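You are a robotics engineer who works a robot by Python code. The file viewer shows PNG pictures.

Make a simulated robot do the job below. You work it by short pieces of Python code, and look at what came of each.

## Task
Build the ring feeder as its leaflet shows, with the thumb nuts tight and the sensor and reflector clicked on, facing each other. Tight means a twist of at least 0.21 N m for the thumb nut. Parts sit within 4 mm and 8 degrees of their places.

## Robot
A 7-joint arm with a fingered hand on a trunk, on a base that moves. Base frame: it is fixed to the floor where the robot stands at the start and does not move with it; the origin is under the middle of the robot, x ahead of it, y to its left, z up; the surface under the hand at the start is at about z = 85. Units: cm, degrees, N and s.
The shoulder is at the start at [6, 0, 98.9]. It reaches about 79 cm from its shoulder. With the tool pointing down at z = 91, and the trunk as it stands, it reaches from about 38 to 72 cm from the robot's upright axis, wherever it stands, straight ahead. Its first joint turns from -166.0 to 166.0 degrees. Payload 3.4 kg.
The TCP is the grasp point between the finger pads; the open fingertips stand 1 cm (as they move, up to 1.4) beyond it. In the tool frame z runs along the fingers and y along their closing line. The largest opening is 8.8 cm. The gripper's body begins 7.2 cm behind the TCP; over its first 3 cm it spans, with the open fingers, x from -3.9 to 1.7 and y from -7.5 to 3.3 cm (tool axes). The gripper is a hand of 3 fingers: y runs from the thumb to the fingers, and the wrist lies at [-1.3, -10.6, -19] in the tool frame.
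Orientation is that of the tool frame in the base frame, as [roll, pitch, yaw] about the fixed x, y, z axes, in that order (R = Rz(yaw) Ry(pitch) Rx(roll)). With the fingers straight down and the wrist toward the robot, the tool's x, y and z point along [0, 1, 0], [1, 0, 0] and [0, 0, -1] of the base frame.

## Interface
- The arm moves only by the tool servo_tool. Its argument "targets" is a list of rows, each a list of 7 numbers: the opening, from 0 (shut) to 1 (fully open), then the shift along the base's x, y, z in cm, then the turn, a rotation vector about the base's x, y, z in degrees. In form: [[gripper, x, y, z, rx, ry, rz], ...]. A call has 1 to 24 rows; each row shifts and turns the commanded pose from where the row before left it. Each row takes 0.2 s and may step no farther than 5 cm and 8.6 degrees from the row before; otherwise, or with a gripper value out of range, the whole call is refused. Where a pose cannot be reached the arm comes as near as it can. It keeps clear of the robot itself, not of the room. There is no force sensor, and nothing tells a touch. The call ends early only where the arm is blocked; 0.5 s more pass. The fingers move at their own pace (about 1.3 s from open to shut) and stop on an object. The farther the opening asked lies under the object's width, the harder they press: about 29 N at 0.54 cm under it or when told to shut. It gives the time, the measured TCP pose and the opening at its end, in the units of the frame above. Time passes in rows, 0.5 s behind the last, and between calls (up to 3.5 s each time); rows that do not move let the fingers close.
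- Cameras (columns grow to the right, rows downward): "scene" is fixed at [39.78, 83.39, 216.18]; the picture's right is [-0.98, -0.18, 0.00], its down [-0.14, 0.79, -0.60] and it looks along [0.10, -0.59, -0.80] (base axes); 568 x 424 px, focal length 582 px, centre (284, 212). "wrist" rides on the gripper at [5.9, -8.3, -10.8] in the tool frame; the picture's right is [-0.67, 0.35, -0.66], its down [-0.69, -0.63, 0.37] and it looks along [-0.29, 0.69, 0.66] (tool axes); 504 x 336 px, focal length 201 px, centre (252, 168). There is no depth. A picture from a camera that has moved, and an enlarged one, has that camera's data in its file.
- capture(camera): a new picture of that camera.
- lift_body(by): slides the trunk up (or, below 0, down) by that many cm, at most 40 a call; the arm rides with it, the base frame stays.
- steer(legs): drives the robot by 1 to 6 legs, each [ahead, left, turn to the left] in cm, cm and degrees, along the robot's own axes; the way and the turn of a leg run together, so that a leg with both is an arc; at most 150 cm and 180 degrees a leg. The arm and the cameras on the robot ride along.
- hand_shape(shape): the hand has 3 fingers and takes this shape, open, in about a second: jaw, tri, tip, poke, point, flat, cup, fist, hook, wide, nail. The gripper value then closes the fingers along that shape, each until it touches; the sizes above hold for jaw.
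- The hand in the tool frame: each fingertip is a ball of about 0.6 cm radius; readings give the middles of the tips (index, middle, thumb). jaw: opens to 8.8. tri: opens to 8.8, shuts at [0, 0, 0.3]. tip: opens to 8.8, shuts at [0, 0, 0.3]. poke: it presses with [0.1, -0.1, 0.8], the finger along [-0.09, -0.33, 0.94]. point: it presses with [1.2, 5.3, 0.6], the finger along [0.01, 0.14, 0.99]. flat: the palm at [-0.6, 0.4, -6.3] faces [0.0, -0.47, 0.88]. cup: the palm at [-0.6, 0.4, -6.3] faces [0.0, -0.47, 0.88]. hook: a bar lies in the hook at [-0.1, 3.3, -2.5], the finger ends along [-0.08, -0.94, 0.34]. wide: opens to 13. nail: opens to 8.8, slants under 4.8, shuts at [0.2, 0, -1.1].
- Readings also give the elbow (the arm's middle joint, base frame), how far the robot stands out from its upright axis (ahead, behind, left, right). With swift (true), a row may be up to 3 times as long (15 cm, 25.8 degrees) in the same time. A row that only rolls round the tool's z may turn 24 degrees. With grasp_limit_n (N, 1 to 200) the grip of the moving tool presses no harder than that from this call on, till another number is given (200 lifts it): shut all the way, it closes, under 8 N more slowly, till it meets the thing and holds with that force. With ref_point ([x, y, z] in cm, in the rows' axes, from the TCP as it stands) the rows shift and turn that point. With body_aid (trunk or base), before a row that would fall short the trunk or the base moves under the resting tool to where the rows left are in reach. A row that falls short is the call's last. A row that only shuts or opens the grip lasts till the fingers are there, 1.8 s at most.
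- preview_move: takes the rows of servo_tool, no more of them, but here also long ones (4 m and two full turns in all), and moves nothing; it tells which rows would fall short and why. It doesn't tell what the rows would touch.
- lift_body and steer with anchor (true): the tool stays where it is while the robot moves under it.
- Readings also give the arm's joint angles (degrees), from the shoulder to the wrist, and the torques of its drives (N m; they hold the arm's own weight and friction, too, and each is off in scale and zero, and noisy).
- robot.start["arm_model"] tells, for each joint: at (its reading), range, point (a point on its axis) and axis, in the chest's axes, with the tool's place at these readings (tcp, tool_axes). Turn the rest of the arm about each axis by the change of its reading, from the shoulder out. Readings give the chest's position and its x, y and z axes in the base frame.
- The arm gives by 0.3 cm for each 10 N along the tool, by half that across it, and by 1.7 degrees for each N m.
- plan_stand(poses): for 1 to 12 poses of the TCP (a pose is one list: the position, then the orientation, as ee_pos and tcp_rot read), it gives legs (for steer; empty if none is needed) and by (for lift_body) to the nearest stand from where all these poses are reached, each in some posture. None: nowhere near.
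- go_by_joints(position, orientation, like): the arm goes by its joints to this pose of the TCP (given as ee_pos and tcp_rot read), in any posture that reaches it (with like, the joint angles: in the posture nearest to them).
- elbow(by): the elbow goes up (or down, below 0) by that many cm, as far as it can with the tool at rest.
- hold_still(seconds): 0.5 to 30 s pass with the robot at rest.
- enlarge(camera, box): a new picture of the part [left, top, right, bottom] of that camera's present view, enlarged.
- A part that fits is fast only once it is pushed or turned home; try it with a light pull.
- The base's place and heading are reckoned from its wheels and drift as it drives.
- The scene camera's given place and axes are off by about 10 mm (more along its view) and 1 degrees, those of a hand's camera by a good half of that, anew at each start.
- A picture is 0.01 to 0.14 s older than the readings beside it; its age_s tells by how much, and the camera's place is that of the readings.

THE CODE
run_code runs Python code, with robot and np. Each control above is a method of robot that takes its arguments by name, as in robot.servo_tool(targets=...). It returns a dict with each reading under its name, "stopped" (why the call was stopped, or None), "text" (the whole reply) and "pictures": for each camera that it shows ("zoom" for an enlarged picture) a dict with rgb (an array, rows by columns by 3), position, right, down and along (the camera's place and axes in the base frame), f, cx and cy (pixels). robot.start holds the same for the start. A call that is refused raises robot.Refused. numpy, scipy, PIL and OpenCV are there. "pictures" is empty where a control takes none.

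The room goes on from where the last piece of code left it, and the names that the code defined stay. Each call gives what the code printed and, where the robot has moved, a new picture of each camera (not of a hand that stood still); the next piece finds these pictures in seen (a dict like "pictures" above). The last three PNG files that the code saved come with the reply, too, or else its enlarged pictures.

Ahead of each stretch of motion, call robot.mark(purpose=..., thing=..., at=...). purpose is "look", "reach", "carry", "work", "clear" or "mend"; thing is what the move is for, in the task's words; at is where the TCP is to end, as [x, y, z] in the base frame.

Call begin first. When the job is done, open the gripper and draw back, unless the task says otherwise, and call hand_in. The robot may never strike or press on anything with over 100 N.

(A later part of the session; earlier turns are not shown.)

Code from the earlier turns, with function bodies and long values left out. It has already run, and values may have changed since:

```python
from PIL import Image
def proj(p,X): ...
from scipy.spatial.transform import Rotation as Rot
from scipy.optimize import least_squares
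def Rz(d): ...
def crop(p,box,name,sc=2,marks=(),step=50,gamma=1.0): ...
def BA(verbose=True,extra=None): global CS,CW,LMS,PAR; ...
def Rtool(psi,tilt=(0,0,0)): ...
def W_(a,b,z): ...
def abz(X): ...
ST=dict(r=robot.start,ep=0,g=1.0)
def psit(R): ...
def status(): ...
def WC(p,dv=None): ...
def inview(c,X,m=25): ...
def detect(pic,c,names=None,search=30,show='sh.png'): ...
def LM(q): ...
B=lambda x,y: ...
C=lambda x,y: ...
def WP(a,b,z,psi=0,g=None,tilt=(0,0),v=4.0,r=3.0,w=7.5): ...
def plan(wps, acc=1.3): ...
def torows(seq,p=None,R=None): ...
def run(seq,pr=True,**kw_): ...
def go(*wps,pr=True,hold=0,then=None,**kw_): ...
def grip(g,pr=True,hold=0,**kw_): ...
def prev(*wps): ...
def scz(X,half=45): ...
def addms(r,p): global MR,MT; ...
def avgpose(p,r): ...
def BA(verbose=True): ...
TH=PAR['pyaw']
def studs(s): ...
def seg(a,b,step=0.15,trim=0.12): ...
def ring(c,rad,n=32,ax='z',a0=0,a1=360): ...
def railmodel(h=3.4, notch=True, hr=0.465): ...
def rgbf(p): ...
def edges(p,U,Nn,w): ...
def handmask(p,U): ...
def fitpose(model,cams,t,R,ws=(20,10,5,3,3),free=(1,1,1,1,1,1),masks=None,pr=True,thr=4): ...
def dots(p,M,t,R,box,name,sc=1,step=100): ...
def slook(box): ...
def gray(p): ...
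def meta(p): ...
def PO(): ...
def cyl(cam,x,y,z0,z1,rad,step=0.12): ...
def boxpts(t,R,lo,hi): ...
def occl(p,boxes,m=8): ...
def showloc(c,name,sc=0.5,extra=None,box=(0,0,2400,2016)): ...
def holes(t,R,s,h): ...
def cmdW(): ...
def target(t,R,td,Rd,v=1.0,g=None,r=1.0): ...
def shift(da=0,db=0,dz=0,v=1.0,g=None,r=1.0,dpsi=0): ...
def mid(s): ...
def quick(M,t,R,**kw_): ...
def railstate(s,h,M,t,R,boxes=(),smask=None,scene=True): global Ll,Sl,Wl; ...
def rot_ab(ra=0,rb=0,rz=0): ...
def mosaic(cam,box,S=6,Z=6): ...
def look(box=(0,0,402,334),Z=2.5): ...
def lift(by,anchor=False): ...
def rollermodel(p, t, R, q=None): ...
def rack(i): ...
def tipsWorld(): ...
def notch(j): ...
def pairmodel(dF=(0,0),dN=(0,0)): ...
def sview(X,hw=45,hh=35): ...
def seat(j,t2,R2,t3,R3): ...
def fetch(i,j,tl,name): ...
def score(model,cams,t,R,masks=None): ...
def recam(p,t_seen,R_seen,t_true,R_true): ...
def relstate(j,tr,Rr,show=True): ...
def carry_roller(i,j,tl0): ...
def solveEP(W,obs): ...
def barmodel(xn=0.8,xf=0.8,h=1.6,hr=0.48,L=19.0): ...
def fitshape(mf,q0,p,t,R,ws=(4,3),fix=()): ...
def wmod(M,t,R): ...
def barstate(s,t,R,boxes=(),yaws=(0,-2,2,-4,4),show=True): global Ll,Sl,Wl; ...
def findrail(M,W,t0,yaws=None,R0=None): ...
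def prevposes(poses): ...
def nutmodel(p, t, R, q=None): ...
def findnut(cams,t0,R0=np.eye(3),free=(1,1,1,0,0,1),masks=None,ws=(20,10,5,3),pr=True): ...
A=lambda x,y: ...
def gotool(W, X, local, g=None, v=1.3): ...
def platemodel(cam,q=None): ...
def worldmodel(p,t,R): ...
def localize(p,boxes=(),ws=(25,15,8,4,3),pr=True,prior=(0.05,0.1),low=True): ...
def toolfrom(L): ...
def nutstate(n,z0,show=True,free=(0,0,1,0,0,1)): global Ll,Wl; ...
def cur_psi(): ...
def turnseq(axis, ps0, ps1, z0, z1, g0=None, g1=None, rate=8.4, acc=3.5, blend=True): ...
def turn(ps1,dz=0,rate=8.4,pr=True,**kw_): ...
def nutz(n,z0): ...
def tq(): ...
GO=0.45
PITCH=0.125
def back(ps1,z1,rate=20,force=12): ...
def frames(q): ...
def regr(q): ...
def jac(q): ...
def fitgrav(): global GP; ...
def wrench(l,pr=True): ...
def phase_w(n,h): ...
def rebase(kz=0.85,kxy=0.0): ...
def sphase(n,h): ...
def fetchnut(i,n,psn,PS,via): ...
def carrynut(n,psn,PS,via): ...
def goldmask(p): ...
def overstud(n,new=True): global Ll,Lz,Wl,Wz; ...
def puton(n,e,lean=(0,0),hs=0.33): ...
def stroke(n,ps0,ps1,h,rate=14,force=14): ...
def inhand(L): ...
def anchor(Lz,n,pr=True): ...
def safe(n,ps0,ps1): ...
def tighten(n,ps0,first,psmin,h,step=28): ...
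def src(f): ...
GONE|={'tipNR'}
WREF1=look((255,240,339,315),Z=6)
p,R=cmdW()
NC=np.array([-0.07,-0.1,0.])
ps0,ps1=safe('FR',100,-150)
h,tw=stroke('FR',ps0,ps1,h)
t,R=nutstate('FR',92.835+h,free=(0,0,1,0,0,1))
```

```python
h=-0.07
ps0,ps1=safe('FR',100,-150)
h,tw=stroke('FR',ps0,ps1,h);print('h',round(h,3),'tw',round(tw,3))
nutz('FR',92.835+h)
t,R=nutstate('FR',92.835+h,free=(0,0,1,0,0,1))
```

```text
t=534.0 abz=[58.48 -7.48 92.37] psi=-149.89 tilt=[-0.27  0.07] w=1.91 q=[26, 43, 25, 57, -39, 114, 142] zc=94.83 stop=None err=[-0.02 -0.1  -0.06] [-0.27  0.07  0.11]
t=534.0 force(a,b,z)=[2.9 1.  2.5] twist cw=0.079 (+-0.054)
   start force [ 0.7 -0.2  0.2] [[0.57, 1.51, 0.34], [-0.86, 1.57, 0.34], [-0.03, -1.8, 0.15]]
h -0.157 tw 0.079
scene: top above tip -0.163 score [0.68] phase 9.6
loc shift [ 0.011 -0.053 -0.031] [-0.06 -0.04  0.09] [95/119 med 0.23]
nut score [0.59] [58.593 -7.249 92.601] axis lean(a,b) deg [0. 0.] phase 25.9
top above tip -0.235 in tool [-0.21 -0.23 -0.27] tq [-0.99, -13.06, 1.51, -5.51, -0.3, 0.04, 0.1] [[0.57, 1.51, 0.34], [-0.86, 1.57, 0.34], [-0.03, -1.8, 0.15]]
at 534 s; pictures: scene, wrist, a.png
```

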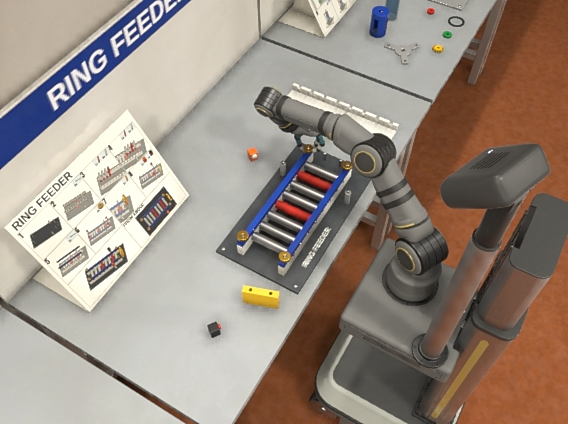

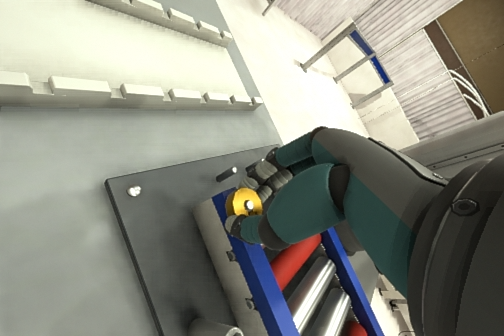

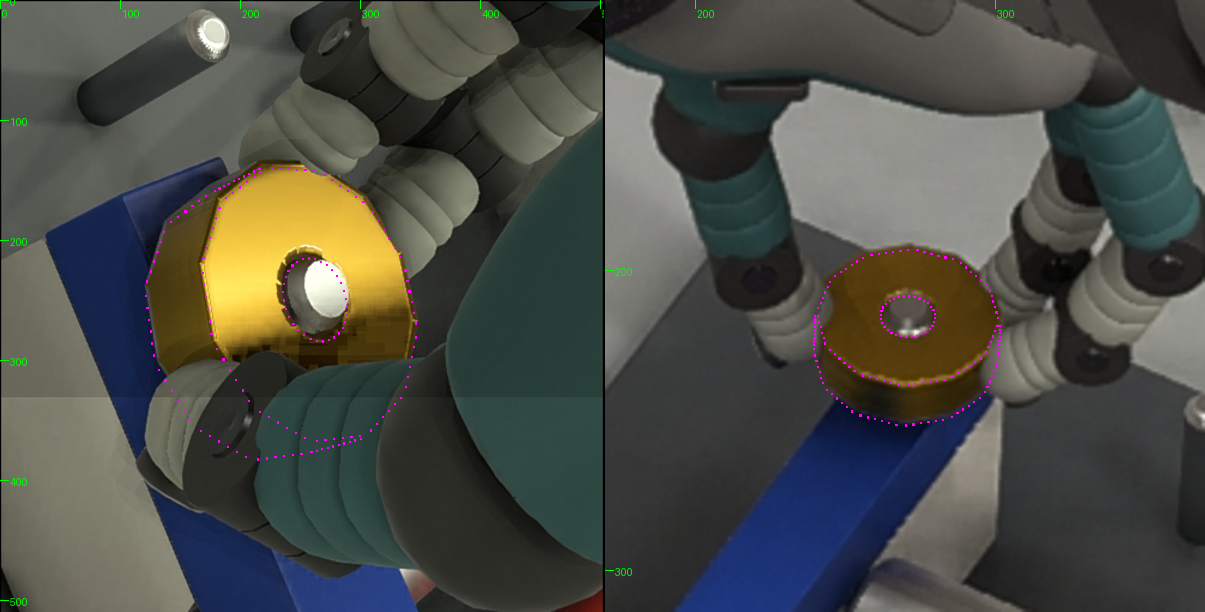

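```python
NC=np.array([-0.05,-0.05,0.])
ps0,ps1=safe('FR',100,-150)
ok=tighten('FR',ps0,55,ps1,-0.16,step=30);print(ok);status();nutz('FR',92.835-0.19)
Image.new('RGB',(8,8)).save('z.png')
```

```text
t=540.3 abz=[58.62 -7.13 92.2 ] psi=99.91 tilt=[-0.12  0.08] w=1.5 q=[52, 52, 47, 51, -2, 105, -114] zc=94.93 stop=None err=[ 0.12  0.1  -0.18] [-0.12  0.08 -0.09]
t=540.3 force(a,b,z)=[-5.3  0.8  1.2] twist cw=-0.030 (+-0.050)
t=542.6 force(a,b,z)=[-4.2  7.4  1.9] twist cw=0.143 (+-0.051)
    psi 45 j7 0.43 1.42 [[0.51, 1.52, 0.35], [-1.05, 1.17, 0.31], [0.08, -1.72, 0.16]]
t=544.4 force(a,b,z)=[1.3 6.7 1.3] twist cw=0.102 (+-0.053)
    psi 15 j7 0.35 1.46 [[0.48, 1.64, 0.28], [-1.05, 1.17, 0.31], [-0.02, -1.69, 0.18]]
t=546.3 force(a,b,z)=[3.9 8.6 0.5] twist cw=0.174 (+-0.056)
    psi -15 j7 0.48 1.59 [[0.04, 1.58, 0.34], [-1.05, 1.17, 0.31], [-0.33, -1.83, 0.26]]
t=548.0 force(a,b,z)=[11.6 12.   2.5] twist cw=0.291 (+-0.053)
    psi -44 j7 0.79 1.42 [[0.33, 1.49, 0.29], [-0.94, 0.87, 0.31], [-0.56, -1.53, 0.12]]
t=549.5 force(a,b,z)=[ 8.9 21.3  2. ] twist cw=-0.142 (+-0.051)
    psi -62 j7 0.31 0.6 [[0.56, 0.81, 0.14], [-0.75, 0.86, 0.41], [-0.55, 0.57, -0.47]]
t=551.2 force(a,b,z)=[ 9.1 20.5 -2.1] twist cw=0.092 (+-0.051)
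    psi -92 j7 0.12 0.0 [[0.55, 0.72, 0.31], [-1.03, 0.18, 0.12], [-0.02, 1.2, -0.69]]
t=552.7 force(a,b,z)=[ 8.4 21.5 -0.4] twist cw=0.186 (+-0.053)
    psi -122 j7 -0.19 0.0 [[0.65, 0.37, 0.19], [-1.14, 0.56, 0.39], [-0.05, 1.44, -0.7]]
False
t=552.7 abz=[58.15 -8.39 92.58] psi=-122.09 tilt=[-0.51  0.32] w=0.0 q=[30, 31, 29, 76, -47, 97, 123] zc=94.88 stop=None err=[-0.4  -1.06  0.28] [-0.51  0.31  0.07]
scene: top above tip -0.180 score [0.8] phase 8.9
at 553 s; pictures: scene, wrist, z.png
```

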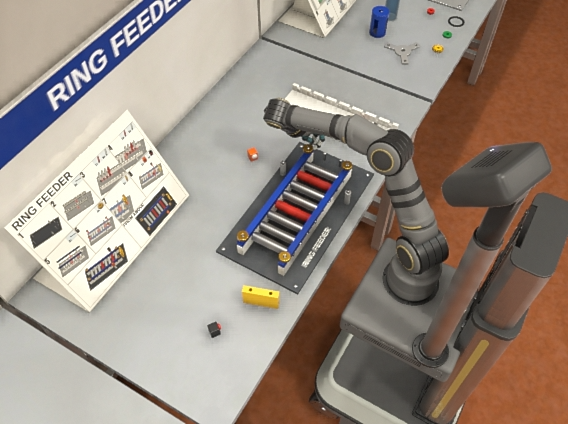

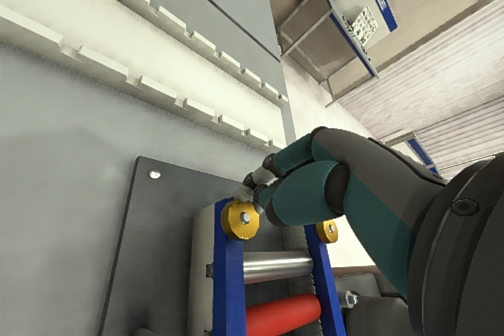

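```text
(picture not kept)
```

```python
robot.mark(purpose='mend',thing='thumb nut',at=W_(58.55,-7.27,92.45).tolist())
go(shift(-0.55,-1.45,0.2,v=1.0,r=0.3),shift(-0.55,-1.45,2.8,v=1.5));wrench(ST['r']);rebase(0.8,0.8)
PS=20;o=Rz(-TH)@Rtool(PS)@NC;g=np.array([58.55,-7.27,92.45])-o
wps=[WP(g[0],g[1]-0.3,96,-60,GO,r=0.8),WP(g[0],g[1],95,PS,GO,r=0.8),WP(*g,PS,GO,v=1.2)]
prev(*wps);go(*wps);ST['psi']=PS;wrench(ST['r'])
t,R=nutstate('FR',92.835-0.19,free=(0,0,1,0,0,1))
```

```text
t=554.1 abz=[58.03 -8.75 95.29] psi=-121.99 tilt=[ 0.03 -0.14] w=0.0 q=[30, 30, 28, 73, -46, 99, 119] zc=94.77 stop=None err=[0.02 0.04 0.19] [ 0.03 -0.14  0.17]
t=554.1 force(a,b,z)=[-0.2  0.  -0. ] twist cw=-0.030 (+-0.052)
24 rows; every row is in reach
fingertips at the last pose, as now bent (base frame): [[52.5, -26.7, 92.5], [52.6, -28.1, 92.3], [53.9, -27.3, 93.1]]
t=559.4 abz=[58.52 -7.31 92.49] psi=19.91 tilt=[-0.32 -0.01] w=3.72 q=[66, 13, 36, 100, 28, 48, -68] zc=94.74 stop=None err=[-0.06 -0.11  0.04] [-0.32 -0.01 -0.09]
t=559.4 force(a,b,z)=[ 1.  -0.2 -1.2] twist cw=-0.056 (+-0.052)
loc shift [0.139 0.068 0.04 ] [ 0.1  -0.23  0.07] [83/125 med 0.24]
nut score [0.72] [58.593 -7.249 92.662] axis lean(a,b) deg [0. 0.] phase 7.7
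top above tip -0.174 in tool [-0.04 -0.17 -0.13] tq [-0.01, -6.79, 0.81, -4.55, 0.33, -0.24, -0.02] [[0.54, 2.52, 0.42], [-0.87, 2.52, 0.27], [0.02, -2.67, 0.32]]
at 559 s; pictures: scene, wrist, a.png
```

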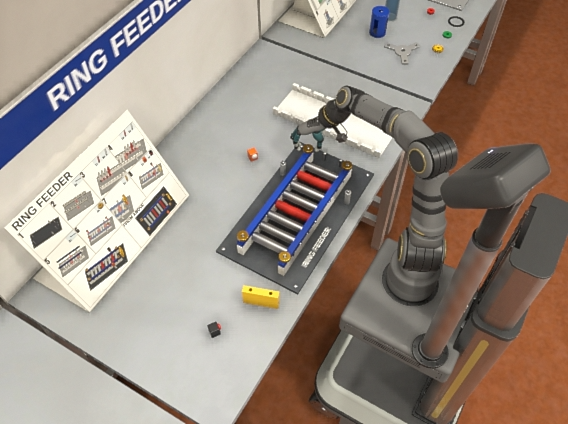

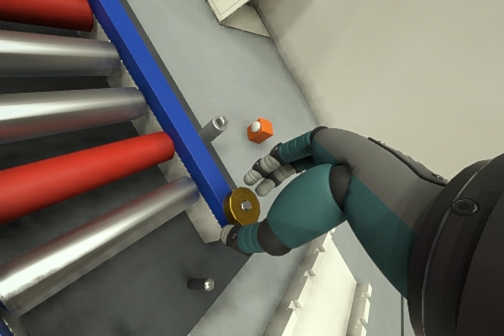

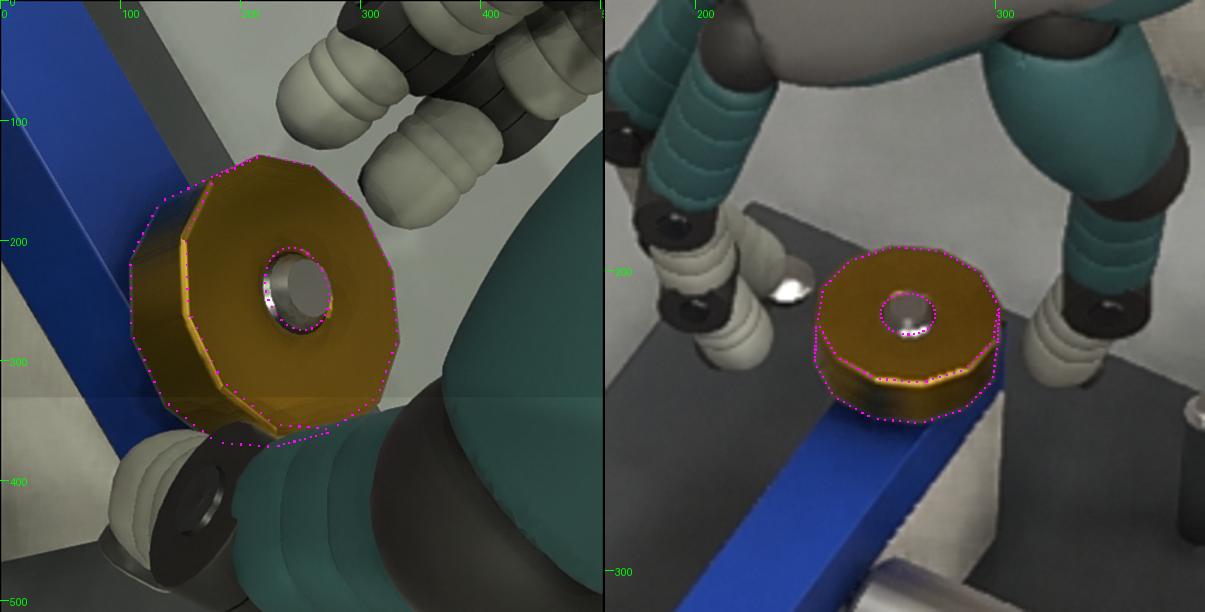

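```python
NC=np.array([-0.05,-0.13,0.]);p,R=cmdW();ST['axis']=(p+R@NC)[:2]
def tighten2(ps_min,first=20,step=24):
    ps=ST['psi'];d=first
    while ps-d>=ps_min:
        ps-=d;turn(ps,dz=-PITCH*d/360,pr=False);w=wrench(ST['r']);tw=-w[5];print('    psi',round(ps),'j7',ST['r']['joint torques'][6],ST['r']['width'],ST['r']['fingertips'])
        if tw>0.40: return True
        if ST['r']['width']<1.45 or np.hypot(*w[:2])>11: return False
        ST['axis']=ST['axis']-(Rz(TH)@np.r_[w[:2],0])[:2]*0.015
        d=step if tw<0.16 else float(np.clip((0.47-tw)/0.0105,7,step))
    return False
robot.mark(purpose='work',thing='thumb nut',at=W_(58.6,-7.25,92.45).tolist())
grip(0.0,grasp_limit_n=200);w=wrench(ST['r']);print(ST['r']['fingertips'])
print(prevposes([(58.55,-7.27,92.45,a) for a in np.linspace(10,-130,13)]))
ok=tighten2(-130);print(ok);status();nutz('FR',92.835-0.19)
Image.new('RGB',(8,8)).save('z.png')
```

```text
t=560.7 abz=[58.52 -7.09 92.53] psi=20.01 tilt=[-0.32 -0.01] w=2.13 q=[66, 13, 36, 100, 28, 48, -68] zc=94.74 stop=None err=[-0.07  0.11  0.08] [-0.32 -0.01  0.01]
t=560.7 force(a,b,z)=[-1.7 -1.4 -0.5] twist cw=-0.030 (+-0.052)
[[0.42, 1.54, 0.41], [-0.99, 1.41, 0.39], [0.07, -2.26, 0.35]]
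every row is in reach
t=562.3 force(a,b,z)=[-2.  -8.1  1.3] twist cw=0.194 (+-0.054)
    psi 0 j7 -0.04 1.45 [[0.52, 1.09, 0.35], [-0.86, 1.55, 0.37], [-0.47, -1.87, 0.2]]
t=564.0 force(a,b,z)=[-3.  -7.5  0.9] twist cw=0.396 (+-0.056)
    psi -24 j7 0.13 1.35 [[0.66, 0.97, 0.26], [-0.9, 1.58, 0.34], [-0.47, -1.87, 0.2]]
False
t=564.0 abz=[58.7  -6.72 92.49] psi=-23.09 tilt=[ 0.28 -0.12] w=1.35 q=[54, 2, 30, 112, -1, 30, 0] zc=94.95 stop=None err=[0.05 0.46 0.06] [ 0.28 -0.12  0.91]
scene: top above tip -0.186 score [0.46] phase 27.5
at 564 s; pictures: scene, wrist, z.png
```

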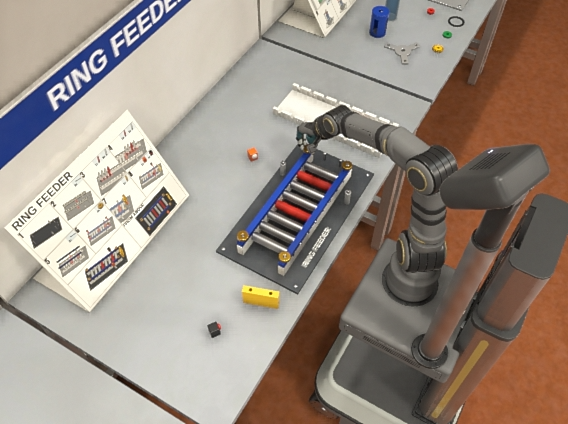

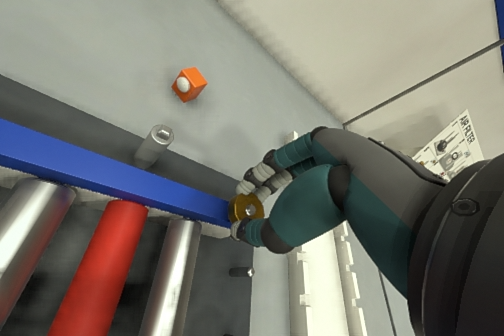

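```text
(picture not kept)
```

```python
t,R=nutstate('FR',92.835-0.19,free=(0,0,1,0,0,1))
pl,Rl=toolfrom(Ll);r_=Rz(-TH)@(t-pl)/100;w=wrench(ST['r']);print(r_*100,'cw twist about the nut',-(w[5]-np.cross(r_,w[:3])[2]))
ws=[wrench(robot.capture(camera='wrist'),False) if False else None]
print(ST['r']['joint torques']);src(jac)
```

```text
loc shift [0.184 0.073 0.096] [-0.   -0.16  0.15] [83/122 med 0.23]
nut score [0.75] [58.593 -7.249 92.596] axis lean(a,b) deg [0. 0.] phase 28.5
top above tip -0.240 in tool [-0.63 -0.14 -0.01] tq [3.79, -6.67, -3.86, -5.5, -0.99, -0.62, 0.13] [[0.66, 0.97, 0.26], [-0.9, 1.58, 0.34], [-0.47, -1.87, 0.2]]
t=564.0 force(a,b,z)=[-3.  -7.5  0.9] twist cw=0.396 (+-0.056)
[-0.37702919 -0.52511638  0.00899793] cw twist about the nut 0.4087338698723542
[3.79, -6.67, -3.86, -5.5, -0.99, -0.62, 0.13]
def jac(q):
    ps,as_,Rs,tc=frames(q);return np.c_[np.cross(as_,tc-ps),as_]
at 564 s; pictures: a.png
```

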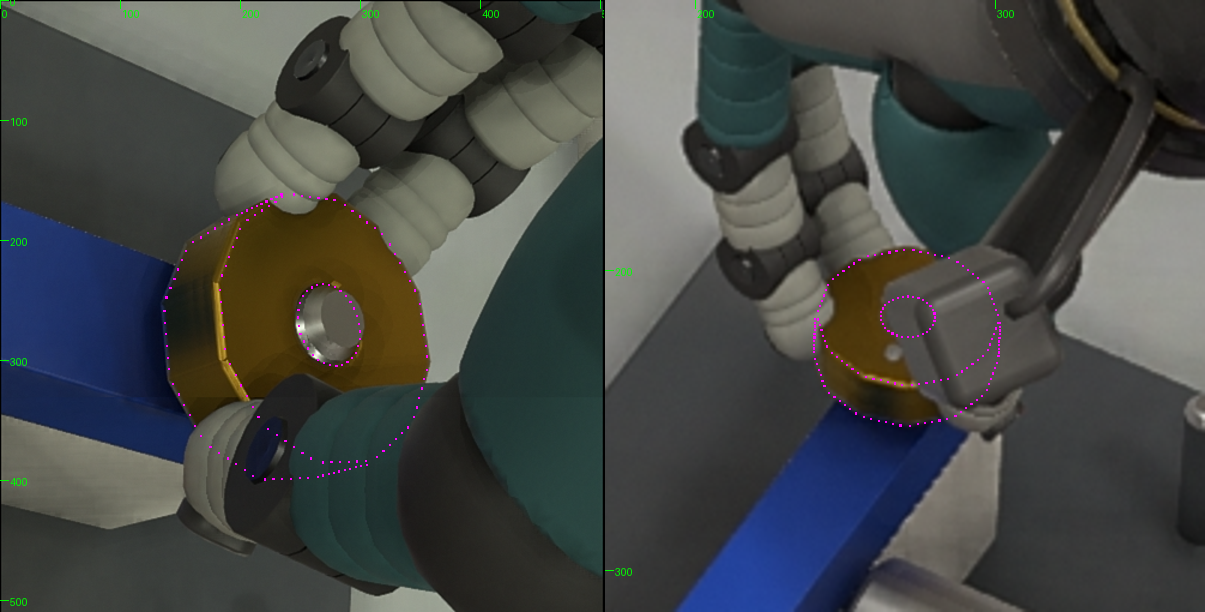

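```python
import types
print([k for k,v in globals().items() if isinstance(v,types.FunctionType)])
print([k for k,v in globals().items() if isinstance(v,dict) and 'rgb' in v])
print({k:abz(v).round(2).tolist() for k,v in LMS.items()})
SY=slook([225,270,300,322]);crop(SY,(0,0,450,312),'a.png',sc=2.5)
SS=slook([195,312,235,346]);crop(SS,(0,0,240,204),'b.png',sc=4,gamma=0.6)
SL=slook([70,180,195,300]);crop(SL,(0,0,750,720),'c.png',sc=1.6)
```

```text
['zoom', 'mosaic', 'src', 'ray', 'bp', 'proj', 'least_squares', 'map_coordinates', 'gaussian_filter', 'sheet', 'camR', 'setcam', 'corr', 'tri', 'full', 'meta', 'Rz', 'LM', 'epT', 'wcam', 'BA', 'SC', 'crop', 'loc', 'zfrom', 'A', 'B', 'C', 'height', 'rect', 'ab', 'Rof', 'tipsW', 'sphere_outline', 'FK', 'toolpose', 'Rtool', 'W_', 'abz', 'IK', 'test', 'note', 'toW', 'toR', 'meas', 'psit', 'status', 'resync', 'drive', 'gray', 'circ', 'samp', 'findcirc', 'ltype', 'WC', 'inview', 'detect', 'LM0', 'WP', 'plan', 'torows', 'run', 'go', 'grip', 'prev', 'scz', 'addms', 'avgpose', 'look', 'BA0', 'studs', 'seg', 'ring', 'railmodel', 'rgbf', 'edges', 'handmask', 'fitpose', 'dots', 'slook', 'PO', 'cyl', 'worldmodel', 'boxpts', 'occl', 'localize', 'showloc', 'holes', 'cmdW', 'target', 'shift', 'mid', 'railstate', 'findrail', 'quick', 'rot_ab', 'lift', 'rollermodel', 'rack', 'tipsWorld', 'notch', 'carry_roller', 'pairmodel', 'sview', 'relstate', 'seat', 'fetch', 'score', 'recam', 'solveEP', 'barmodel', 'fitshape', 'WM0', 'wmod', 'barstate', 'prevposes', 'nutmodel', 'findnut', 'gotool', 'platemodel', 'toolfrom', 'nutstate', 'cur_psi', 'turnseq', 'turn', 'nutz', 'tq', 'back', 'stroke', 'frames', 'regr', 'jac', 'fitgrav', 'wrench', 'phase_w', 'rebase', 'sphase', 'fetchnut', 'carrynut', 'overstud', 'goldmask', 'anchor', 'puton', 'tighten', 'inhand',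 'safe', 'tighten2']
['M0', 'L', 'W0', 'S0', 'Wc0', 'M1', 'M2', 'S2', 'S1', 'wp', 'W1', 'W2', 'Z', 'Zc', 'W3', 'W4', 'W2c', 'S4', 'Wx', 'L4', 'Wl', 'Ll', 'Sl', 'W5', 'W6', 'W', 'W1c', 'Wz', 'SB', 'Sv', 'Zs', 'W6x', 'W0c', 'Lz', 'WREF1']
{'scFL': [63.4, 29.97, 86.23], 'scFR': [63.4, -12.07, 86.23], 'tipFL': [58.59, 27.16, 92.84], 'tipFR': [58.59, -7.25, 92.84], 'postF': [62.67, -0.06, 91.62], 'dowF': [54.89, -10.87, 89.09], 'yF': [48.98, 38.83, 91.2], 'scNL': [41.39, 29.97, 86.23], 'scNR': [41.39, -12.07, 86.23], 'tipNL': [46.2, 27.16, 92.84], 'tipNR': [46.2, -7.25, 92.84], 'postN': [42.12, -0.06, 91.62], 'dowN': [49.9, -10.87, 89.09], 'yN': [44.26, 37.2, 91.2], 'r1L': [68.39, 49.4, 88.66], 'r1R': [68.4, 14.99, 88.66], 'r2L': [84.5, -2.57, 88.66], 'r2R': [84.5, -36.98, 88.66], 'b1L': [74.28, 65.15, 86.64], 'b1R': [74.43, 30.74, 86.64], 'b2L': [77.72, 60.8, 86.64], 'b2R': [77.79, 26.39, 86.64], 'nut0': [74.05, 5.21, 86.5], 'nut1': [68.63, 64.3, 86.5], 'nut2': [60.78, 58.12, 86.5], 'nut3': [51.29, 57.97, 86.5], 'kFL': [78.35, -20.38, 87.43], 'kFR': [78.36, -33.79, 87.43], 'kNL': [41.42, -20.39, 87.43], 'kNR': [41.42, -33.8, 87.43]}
at 564 s; pictures: a.png, b.png, c.png
```

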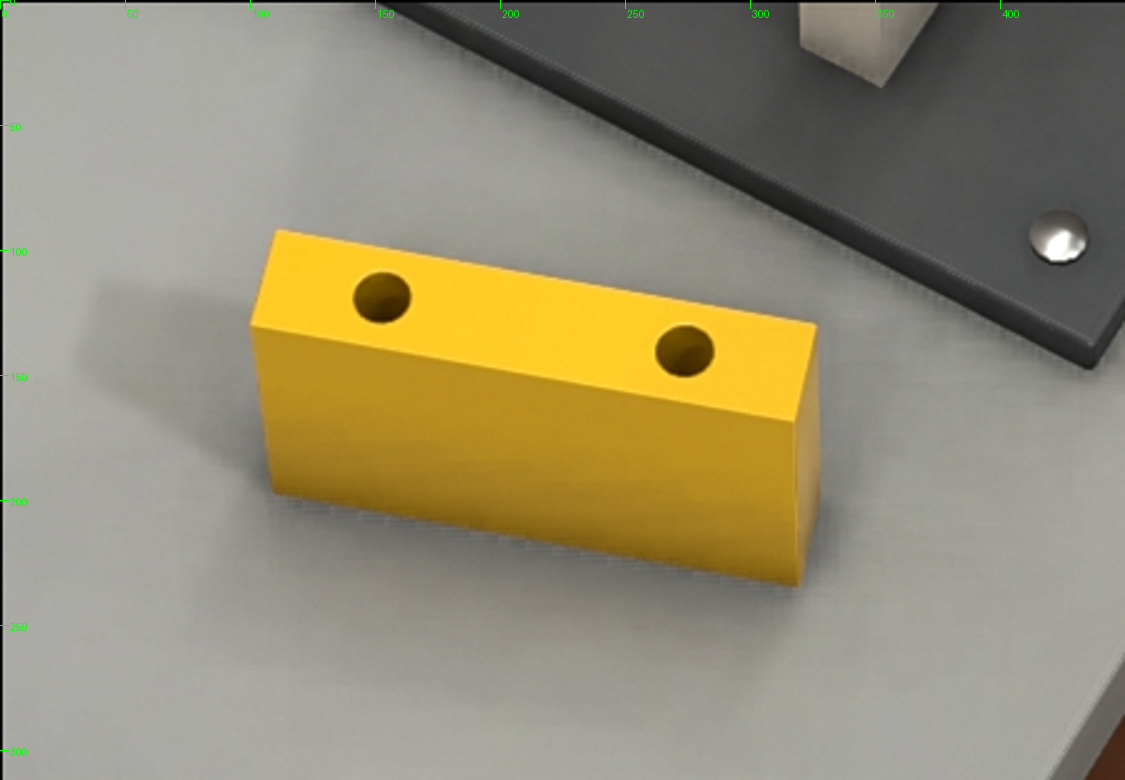

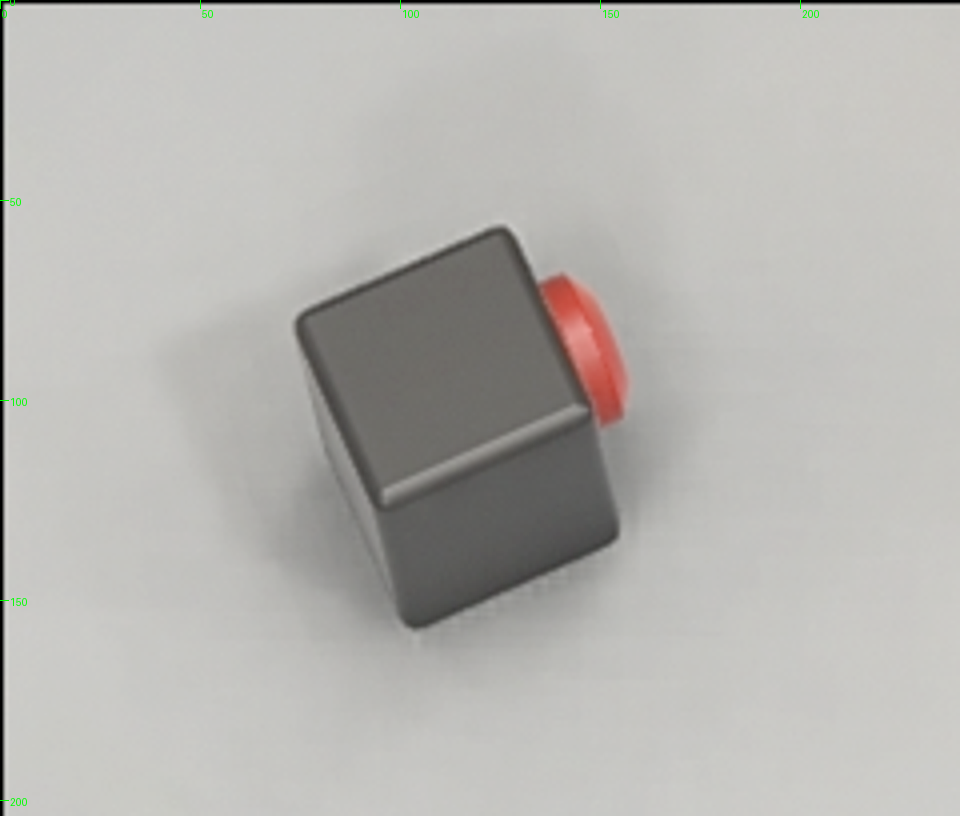

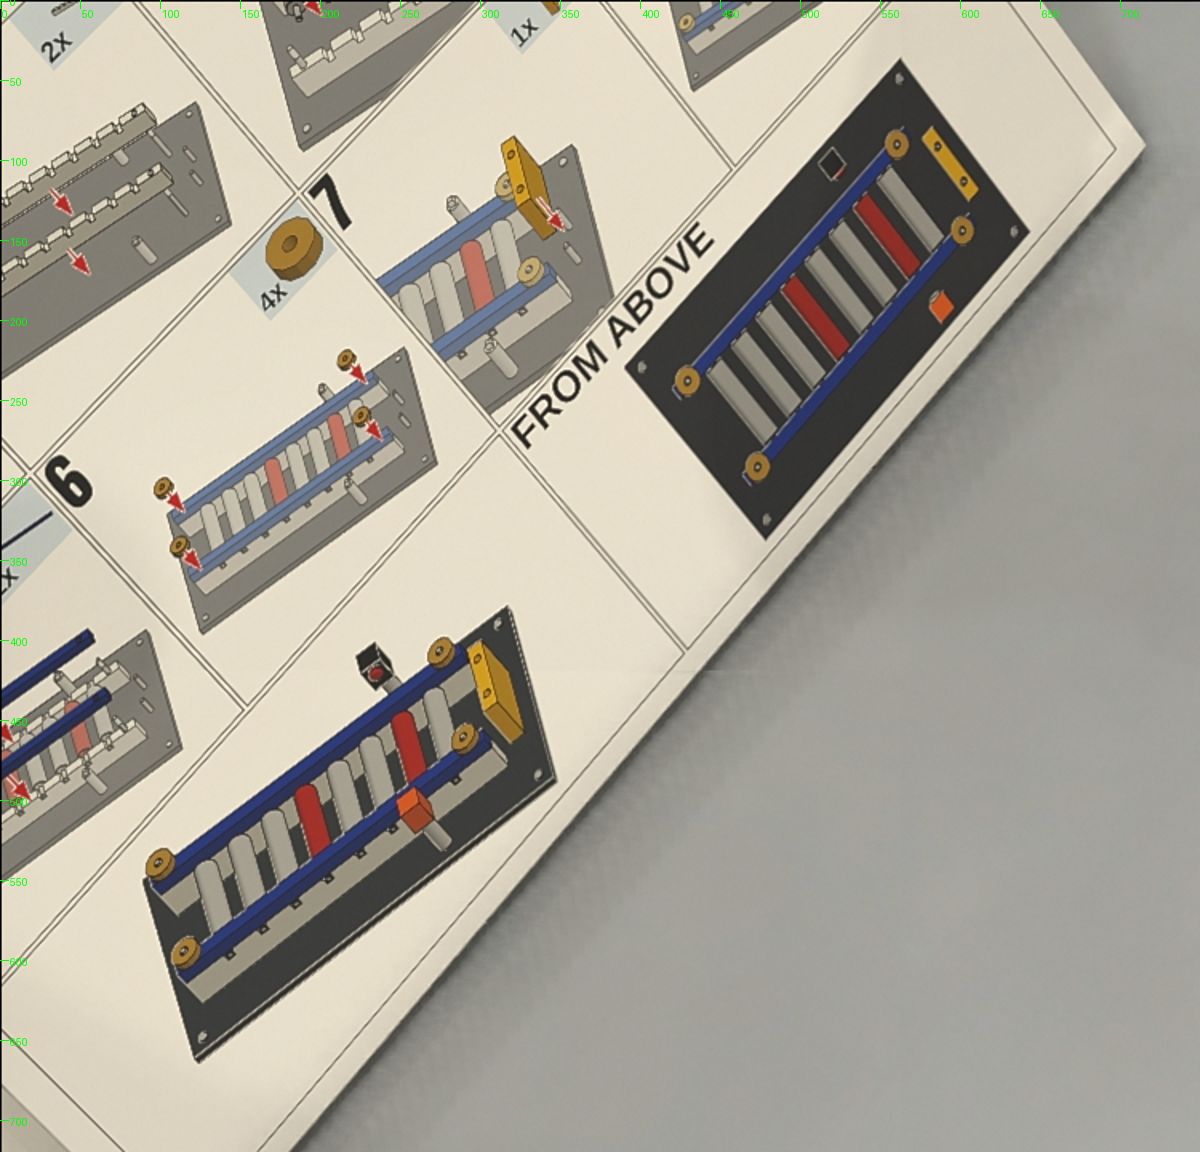

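```python
TZ=85.06
def boxedges(cam,hx,hy,h,step=0.12,trim=0.15,sil=False,N=None):
    lo=np.array([-hx,-hy,0.]);hi=np.array([hx,hy,h]);E=[]
    vis=lambda ax,s:(cam[ax]>hi[ax]) if s else (cam[ax]<lo[ax])
    for ax in range(3):
        u,v=[i for i in range(3) if i!=ax]
        for su in (0,1):
            for sv in (0,1):
                k=int(vis(u,su))+int(vis(v,sv))
                if k==0 or (sil and k==2): continue
                a=np.zeros(3);a[u]=(lo,hi)[su][u];a[v]=(lo,hi)[sv][v];b=a.copy();a[ax]=lo[ax];b[ax]=hi[ax]
                n=N[ax] if N else max(2,int((hi[ax]-lo[ax]-2*trim)/step));d=np.eye(3)[ax];tt=np.linspace(lo[ax]+trim,hi[ax]-trim,n)
                P=np.tile(a,(n,1));P[:,ax]=tt;E.append(np.c_[P,np.tile(d,(n,1))])
    return np.vstack(E)
def ymodel_q(cam,q):
    hx,hy,h,hp,hr=q
    return np.vstack([boxedges(cam,hx,hy,h,N=(50,10,35))]+[ring((s*hp,0,h),hr,24) for s in (-1,1)])
def fitq(mq,q0,cams,t,R,ws=(8,4,3),free=(1,1,0,0,0,1),masks=None,qs=0.2):
    q=np.array(q0,float);t=np.array(t,float);free=np.array(free,bool);nf=free.sum()
    for w in ws:
        D=[]
        for ci,p in enumerate(cams):
            cam=R.T@(p['position']-t);M=mq(cam,q);X=M[:,:3]@R.T+t;U=proj(p,X);Tn=proj(p,X+0.01*M[:,3:]@R.T)-U;Tn/=np.linalg.norm(Tn,axis=1)[:,None]+1e-12;Nn=np.stack([Tn[:,1],-Tn[:,0]],1)
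            H,Wd=p['rgb'].shape[:2];ok=(U[:,0]>4)&(U[:,0]<Wd-4)&(U[:,1]>4)&(U[:,1]<H-4)&handmask(p,U)
            if masks and masks[ci]: ok&=masks[ci](M,U)
            off,st=edges(p,U[ok],Nn[ok],w*(2 if 'nom' in p else 1));g=st>4;idx=np.where(ok)[0][g]
            D.append((p,cam,idx,(U[ok]+off[:,None]*Nn[ok])[g],Nn[ok][g],(1.0 if 'nom' in p else 0.5)*max(1,w/4)))
        def un(x):
            y=np.zeros(6);y[free]=x[:nf];return t+R@y[:3],R@Rot.from_rotvec(np.radians(y[3:])).as_matrix(),x[nf:]
        def res(x):
            t2,R2,q2=un(x);return np.concatenate([((proj(p,mq(cam,q2)[idx,:3]@R2.T+t2)-Q)*Nn).sum(1)/sg for p,cam,idx,Q,Nn,sg in D]+[(q2-q0)/qs])
        s=least_squares(res,np.r_[np.zeros(nf),q],loss='cauchy');t,R,q=un(s.x)
    print('q',q.round(3),'abz',abz(t).round(3),'rot',np.degrees(Rot.from_matrix(Rz(-TH)@R).as_rotvec()).round(2),'med',np.median(np.abs(s.fun)).round(2));return q,t,R
qY,tY,RY=fitq(ymodel_q,[4.45,0.9,6.15,2.5,0.46],[SY],W_(46.6,38,TZ),Rz(TH+19))
ymodel=lambda p,t,R: ymodel_q(R.T@(p['position']-t),qY)
dots(SY,ymodel(SY,tY,RY),tY,RY,np.array([60,60,380,260]),'a.png',sc=3)
for k in ['W0c','W1c','W2c','W6x','L4','Wx']:
    p=globals()[k];print(k,p['rgb'].shape,proj(p,tY+[0,0,6]).round(0),abz(np.array(p['position'])).round(1),'nom' in p)
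M=cyl(Ll['position'],*LMS['dowF'][:2],86.1,89.0,0.4)
u=proj(Ll,LMS['dowF']);print(u,Ll['rgb'].shape)
dots(Ll,np.vstack([M,ring(LMS['dowF'],0.3)]),np.zeros(3),np.eye(3),np.array([int(u[0])-120,int(u[1])-80,int(u[0])+80,int(u[1])+80]),'b.png',sc=4)
```

```text
q [4.482 0.894 5.91  2.501 0.456] abz [46.681 37.918 85.06 ] rot [ 0.    0.   19.09] med 0.12
W0c (2016, 2016, 3) [ 342. -358.] [ 25.1 -13.8 123. ] True
W1c (2016, 2040, 3) [-5926. -4163.] [ 33.8 -30.  122.9] True
W2c (2016, 3024, 3) [3858. 1561.] [ 75.9 -13.8 103.6] True
W6x (2016, 2412, 3) [ 2661. -3807.] [ 69.1  49.6 100.2] True
L4 (2016, 3024, 3) [-10882.  -1903.] [ 50.2  16.1 108.6] True
Wx (2016, 2040, 3) [-5730. -4076.] [ 33.9 -29.9 122.5] False
[1520.48127238 1628.73096072] (2004, 2412, 3)
at 564 s; pictures: a.png, b.png
```

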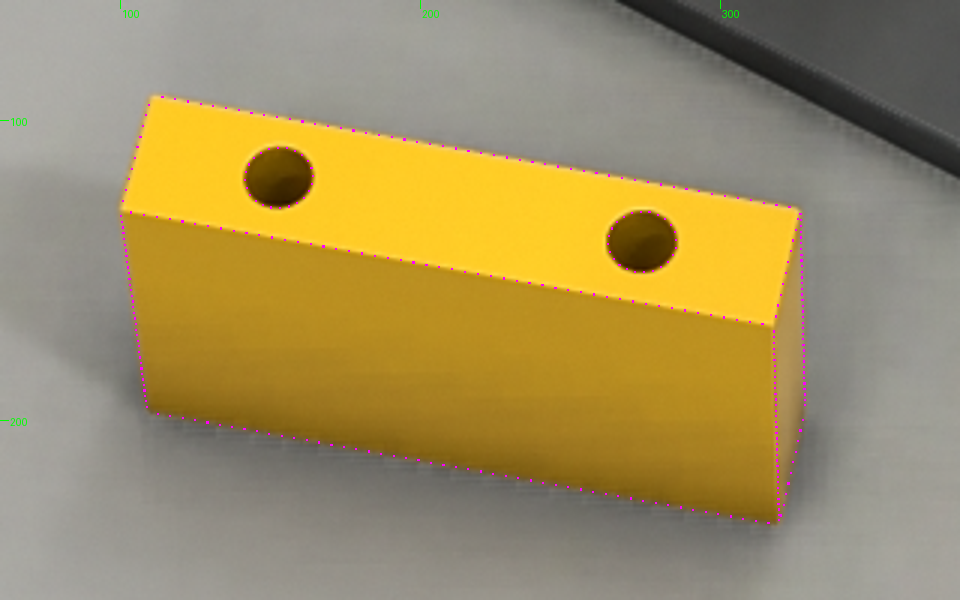

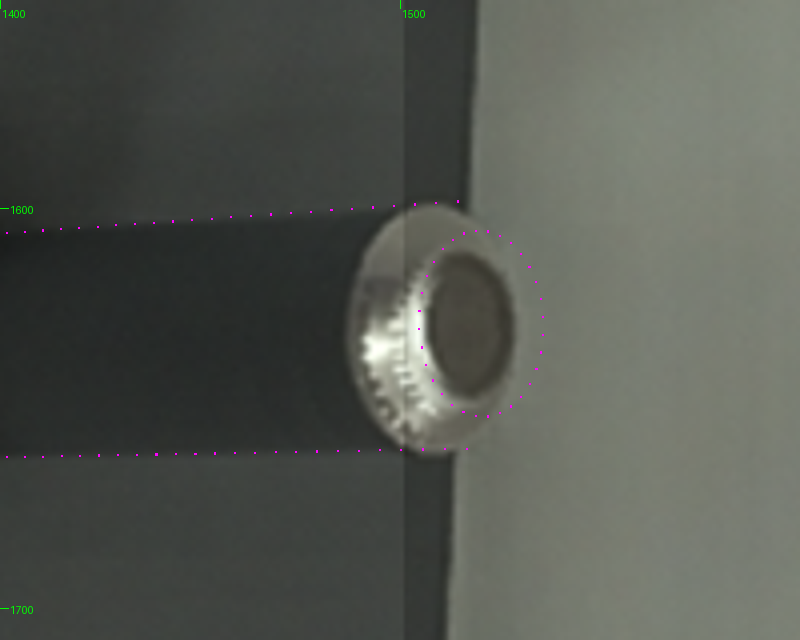

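```python
def cmodel_q(cam,q):
    hx,hy,h=q;return boxedges(cam,hx,hy,h,trim=0.3,sil=True,N=(14,14,18))
qS,tS,RS=fitq(cmodel_q,[1.15,1.15,3.1],[SS],W_(52.3,50.3,TZ),Rz(TH-123),ws=(8,5,3))
c1=dots(SS,cmodel_q(RS.T@(SS['position']-tS),qS),tS,RS,np.array([40,30,200,180]),None,sc=3)
SR=sview(W_(74,-1.4,86.5),20,17)
qR,tR,RR_=fitq(cmodel_q,[1.15,1.15,3.1],[SR],W_(74.0,-1.4,TZ),Rz(TH+149),ws=(8,5,3))
c2=dots(SR,cmodel_q(RR_.T@(SR['position']-tR),qR),tR,RR_,np.array([40,30,200,180]),None,sc=3)
qR2,tR2,RR2=fitq(cmodel_q,qR,[SR,WREF1],tR,RR_,ws=(10,5,3))
c3=dots(WREF1,cmodel_q(RR2.T@(WREF1['position']-tR2),qR2),tR2,RR2,np.array([50,60,470,400]),None,sc=1.3)
im=Image.new('RGB',(480*2+550,450));im.paste(c1,(0,0));im.paste(c2,(480,0));im.paste(c3,(960,0));im.save('a.png')
for p1,p2 in ((109.1,90),(-70.9,-90)):
    print(prevposes([(58.6,-7.25,97,-23),(54,10,99,(p1-23)/2),(46.7,37.9,96,p1),(46.7,37.9,89.6,p1),(46.7,37.9,100,p1),(50,10,100,(p1+p2)/2),(52.4,-10.87,100,p2),(52.4,-10.87,94,p2),(52.4,-10.87,90.6,p2)]))
```

```text
q [1.1   1.071 3.381] abz [52.193 50.401 85.06 ] rot [  -0.     -0.   -123.69] med 0.38
q [1.12  1.146 3.101] abz [73.992 -1.506 85.06 ] rot [  0.     0.   147.59] med 0.1
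q [1.24 1.05 2.92] abz [73.968 -1.588 85.06 ] rot [  0.     0.   146.06] med 0.81
every row is in reach
every row is in reach
at 564 s; pictures: scene, wrist, a.png
```

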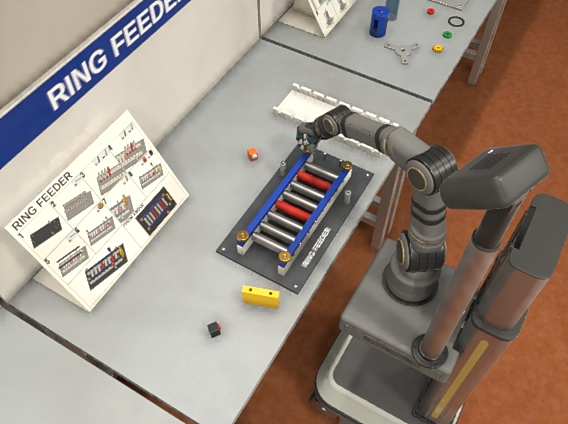

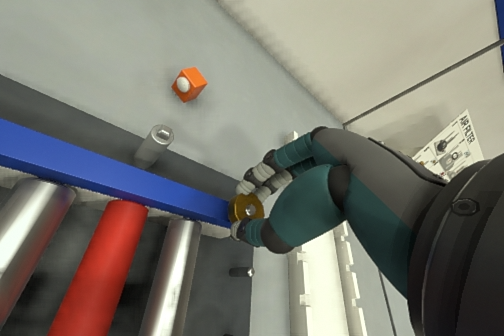

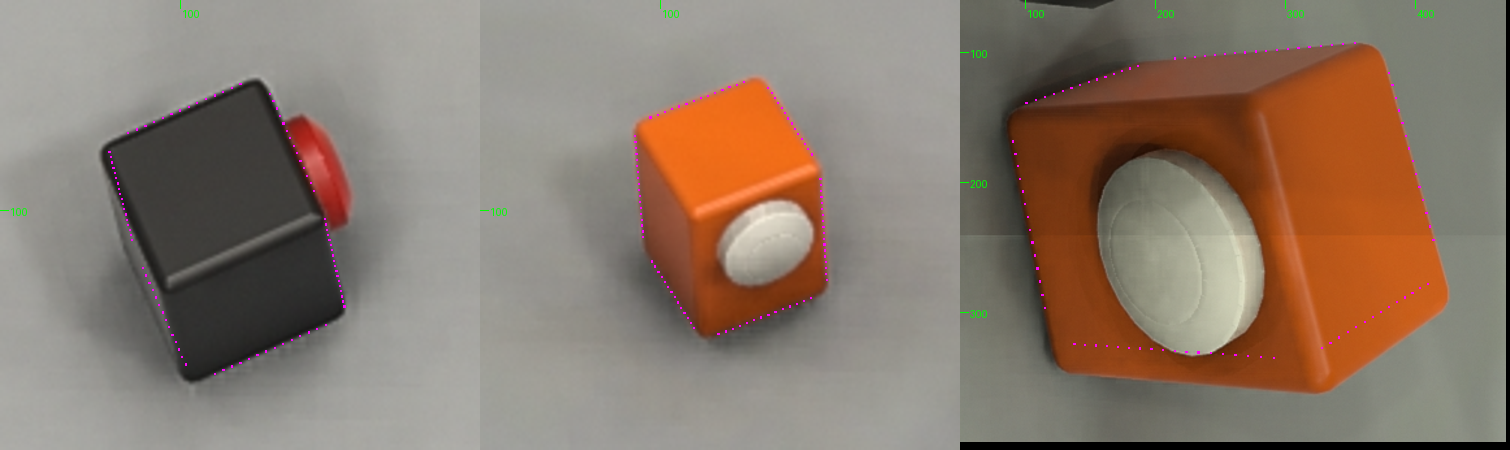

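```python
GONE|={'tipFR'}
robot.mark(purpose='clear',thing='thumb nut',at=W_(58.6,-7.25,96.5).tolist())
grip(GO+0.03);rebase(0.8,0.8);wrench(ST['r'])
yy=abz(tY);PSY=19.09-90;o=Rz(-TH)@Rtool(PSY)@np.array([-0.15,-0.1,0]);g=np.array([yy[0],yy[1],89.65])-o
p0=abz(cmdW()[0]);ps0=psit(cmdW()[1])[0]
robot.mark(purpose='reach',thing='yellow stop',at=W_(*g).tolist())
wps=[WP(p0[0],p0[1],97.0,ps0,v=2.5,r=2.5),WP(52.5,15,98.5,(ps0+PSY)/2,0.5,r=8),WP(g[0]+0.1,g[1]-0.5,96.5,PSY,r=3.5),WP(*g,PSY,v=1.8)]
go(*wps);wrench(ST['r'])
Wl=look(Z=3.5)
dots(Wl,ymodel(Wl,tY,RY),tY,RY,np.array([600,600,2000,1800]),'a.png',sc=0.8)
```

```text
t=565.5 abz=[58.66 -7.28 92.56] psi=-23.99 tilt=[ 0.31 -0.03] w=4.24 q=[54, 2, 30, 112, -2, 30, 1] zc=94.89 stop=None err=[ 0.02 -0.1   0.13] [ 0.32 -0.03  0.01]
t=565.5 force(a,b,z)=[-0.  0.  0.] twist cw=-0.011 (+-0.056)
t=570.1 abz=[46.82 38.2  89.74] psi=-71.09 tilt=[ 0.22 -0.03] w=4.35 q=[77, -52, 104, 84, 14, 89, 101] zc=95.06 stop=None err=[-0.04  0.33  0.09] [ 0.22 -0.03 -0.18]
t=570.1 force(a,b,z)=[ 0.4 -0.2  0.4] twist cw=-0.058 (+-0.051)
at 570 s; pictures: scene, wrist, a.png
```

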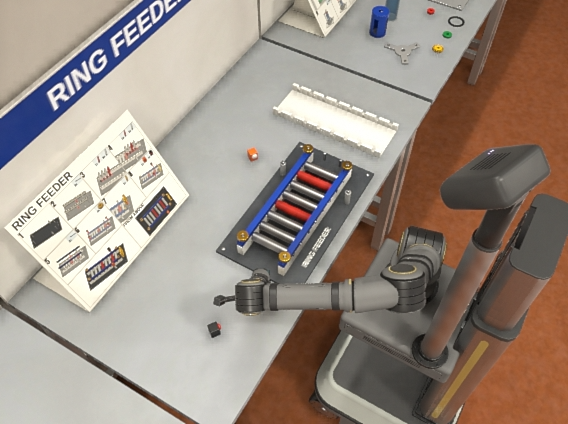

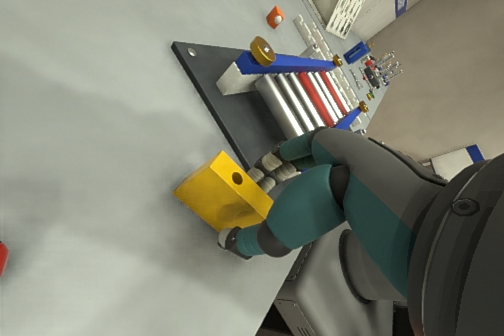

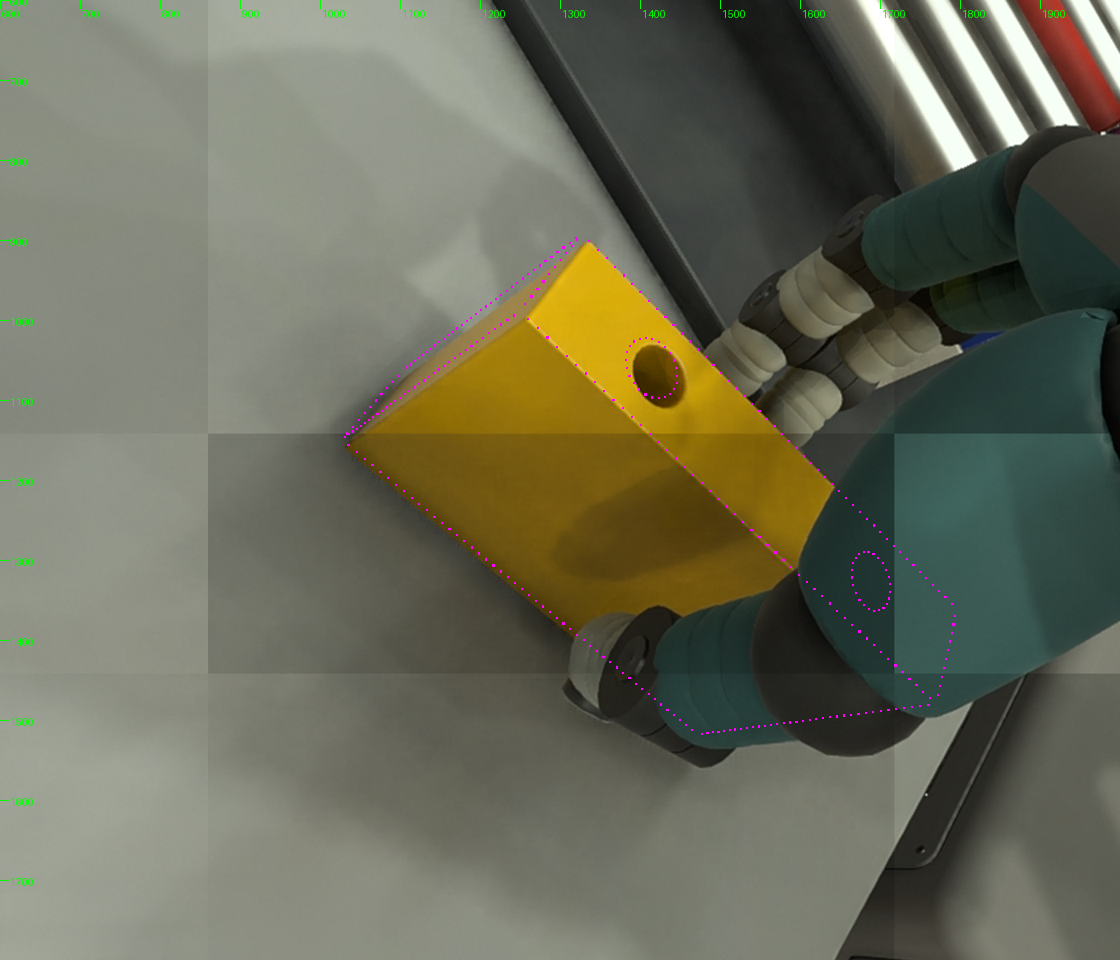

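```python
t,R=fitpose(ymodel,[Wl],tY,RY,ws=(20,10,5,3),free=(1,1,1,0,0,1))
pl,Rl=toolfrom(Wl);print('top centre in tool',(Rl.T@(t+R@[0,0,qY[2]]-pl)).round(2),'yaw',np.degrees(np.arctan2(*(Rl.T@R[:,0])[[1,0]])).round(2),ST['r']['fingertips'])
q2,t2,R2=fitq(ymodel_q,qY,[Wl],t,R,ws=(4,3),free=(1,1,1,1,1,1),qs=np.array([0.01,0.05,0.2,0.01,0.02]))
print('top centre in tool',(Rl.T@(t2+R2@[0,0,q2[2]]-pl)).round(2))
```

```text
fit [46.536 38.051 85.22 ] rot(a,b,z) [ 0.    0.   18.75]  [160/229 med 0.33]
top centre in tool [-0.36 -0.02 -1.39] yaw 0.19 [[0.5, 2.82, 0.36], [-0.91, 2.84, 0.42], [0.02, -2.98, 0.28]]
q [4.48  0.869 5.811 2.529 0.457] abz [46.512 38.224 85.517] rot [ 0.02  0.05 18.77] med 0.27
top centre in tool [-0.32 -0.19 -1.59]
at 570 s; pictures: none, as the robot has not moved
```

```python
grip(0.0,hold=1,grasp_limit_n=12);print(ST['r']['fingertips']);wrench(ST['r'])
Wl=look(Z=3.5);t,R=fitpose(ymodel,[Wl],t,R,ws=(20,10,5,3));pl,Rl=toolfrom(Wl)
print('top centre in tool',(Rl.T@(t+R@[0,0,qY[2]]-pl)).round(2),np.degrees(Rot.from_matrix(Rl.T@R@np.diag([1,-1,-1])).as_rotvec()).round(2))
dots(Wl,ymodel(Wl,t,R),t,R,np.array([900,800,1900,1600]),'a.png',sc=1)
```

```text
t=572.2 abz=[46.85 38.01 89.76] psi=-70.99 tilt=[ 0.13 -0.06] w=1.23 q=[77, -52, 104, 84, 13, 89, 101] zc=95.06 stop=None err=[-0.01  0.14  0.11] [ 0.13 -0.06 -0.08]
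[[0.44, 1.07, 0.32], [-1.02, 1.04, 0.44], [0.21, -1.55, 0.21]]
t=572.2 force(a,b,z)=[-0.2  0.5  0.4] twist cw=0.028 (+-0.051)
fit [46.445 38.242 85.134] rot(a,b,z) [ 1.11  0.02 16.69]  [223/236 med 0.25]
top centre in tool [-0.37 -0.23 -1.29] [1.01 0.08 2.31]
at 572 s; pictures: scene, wrist, a.png
```

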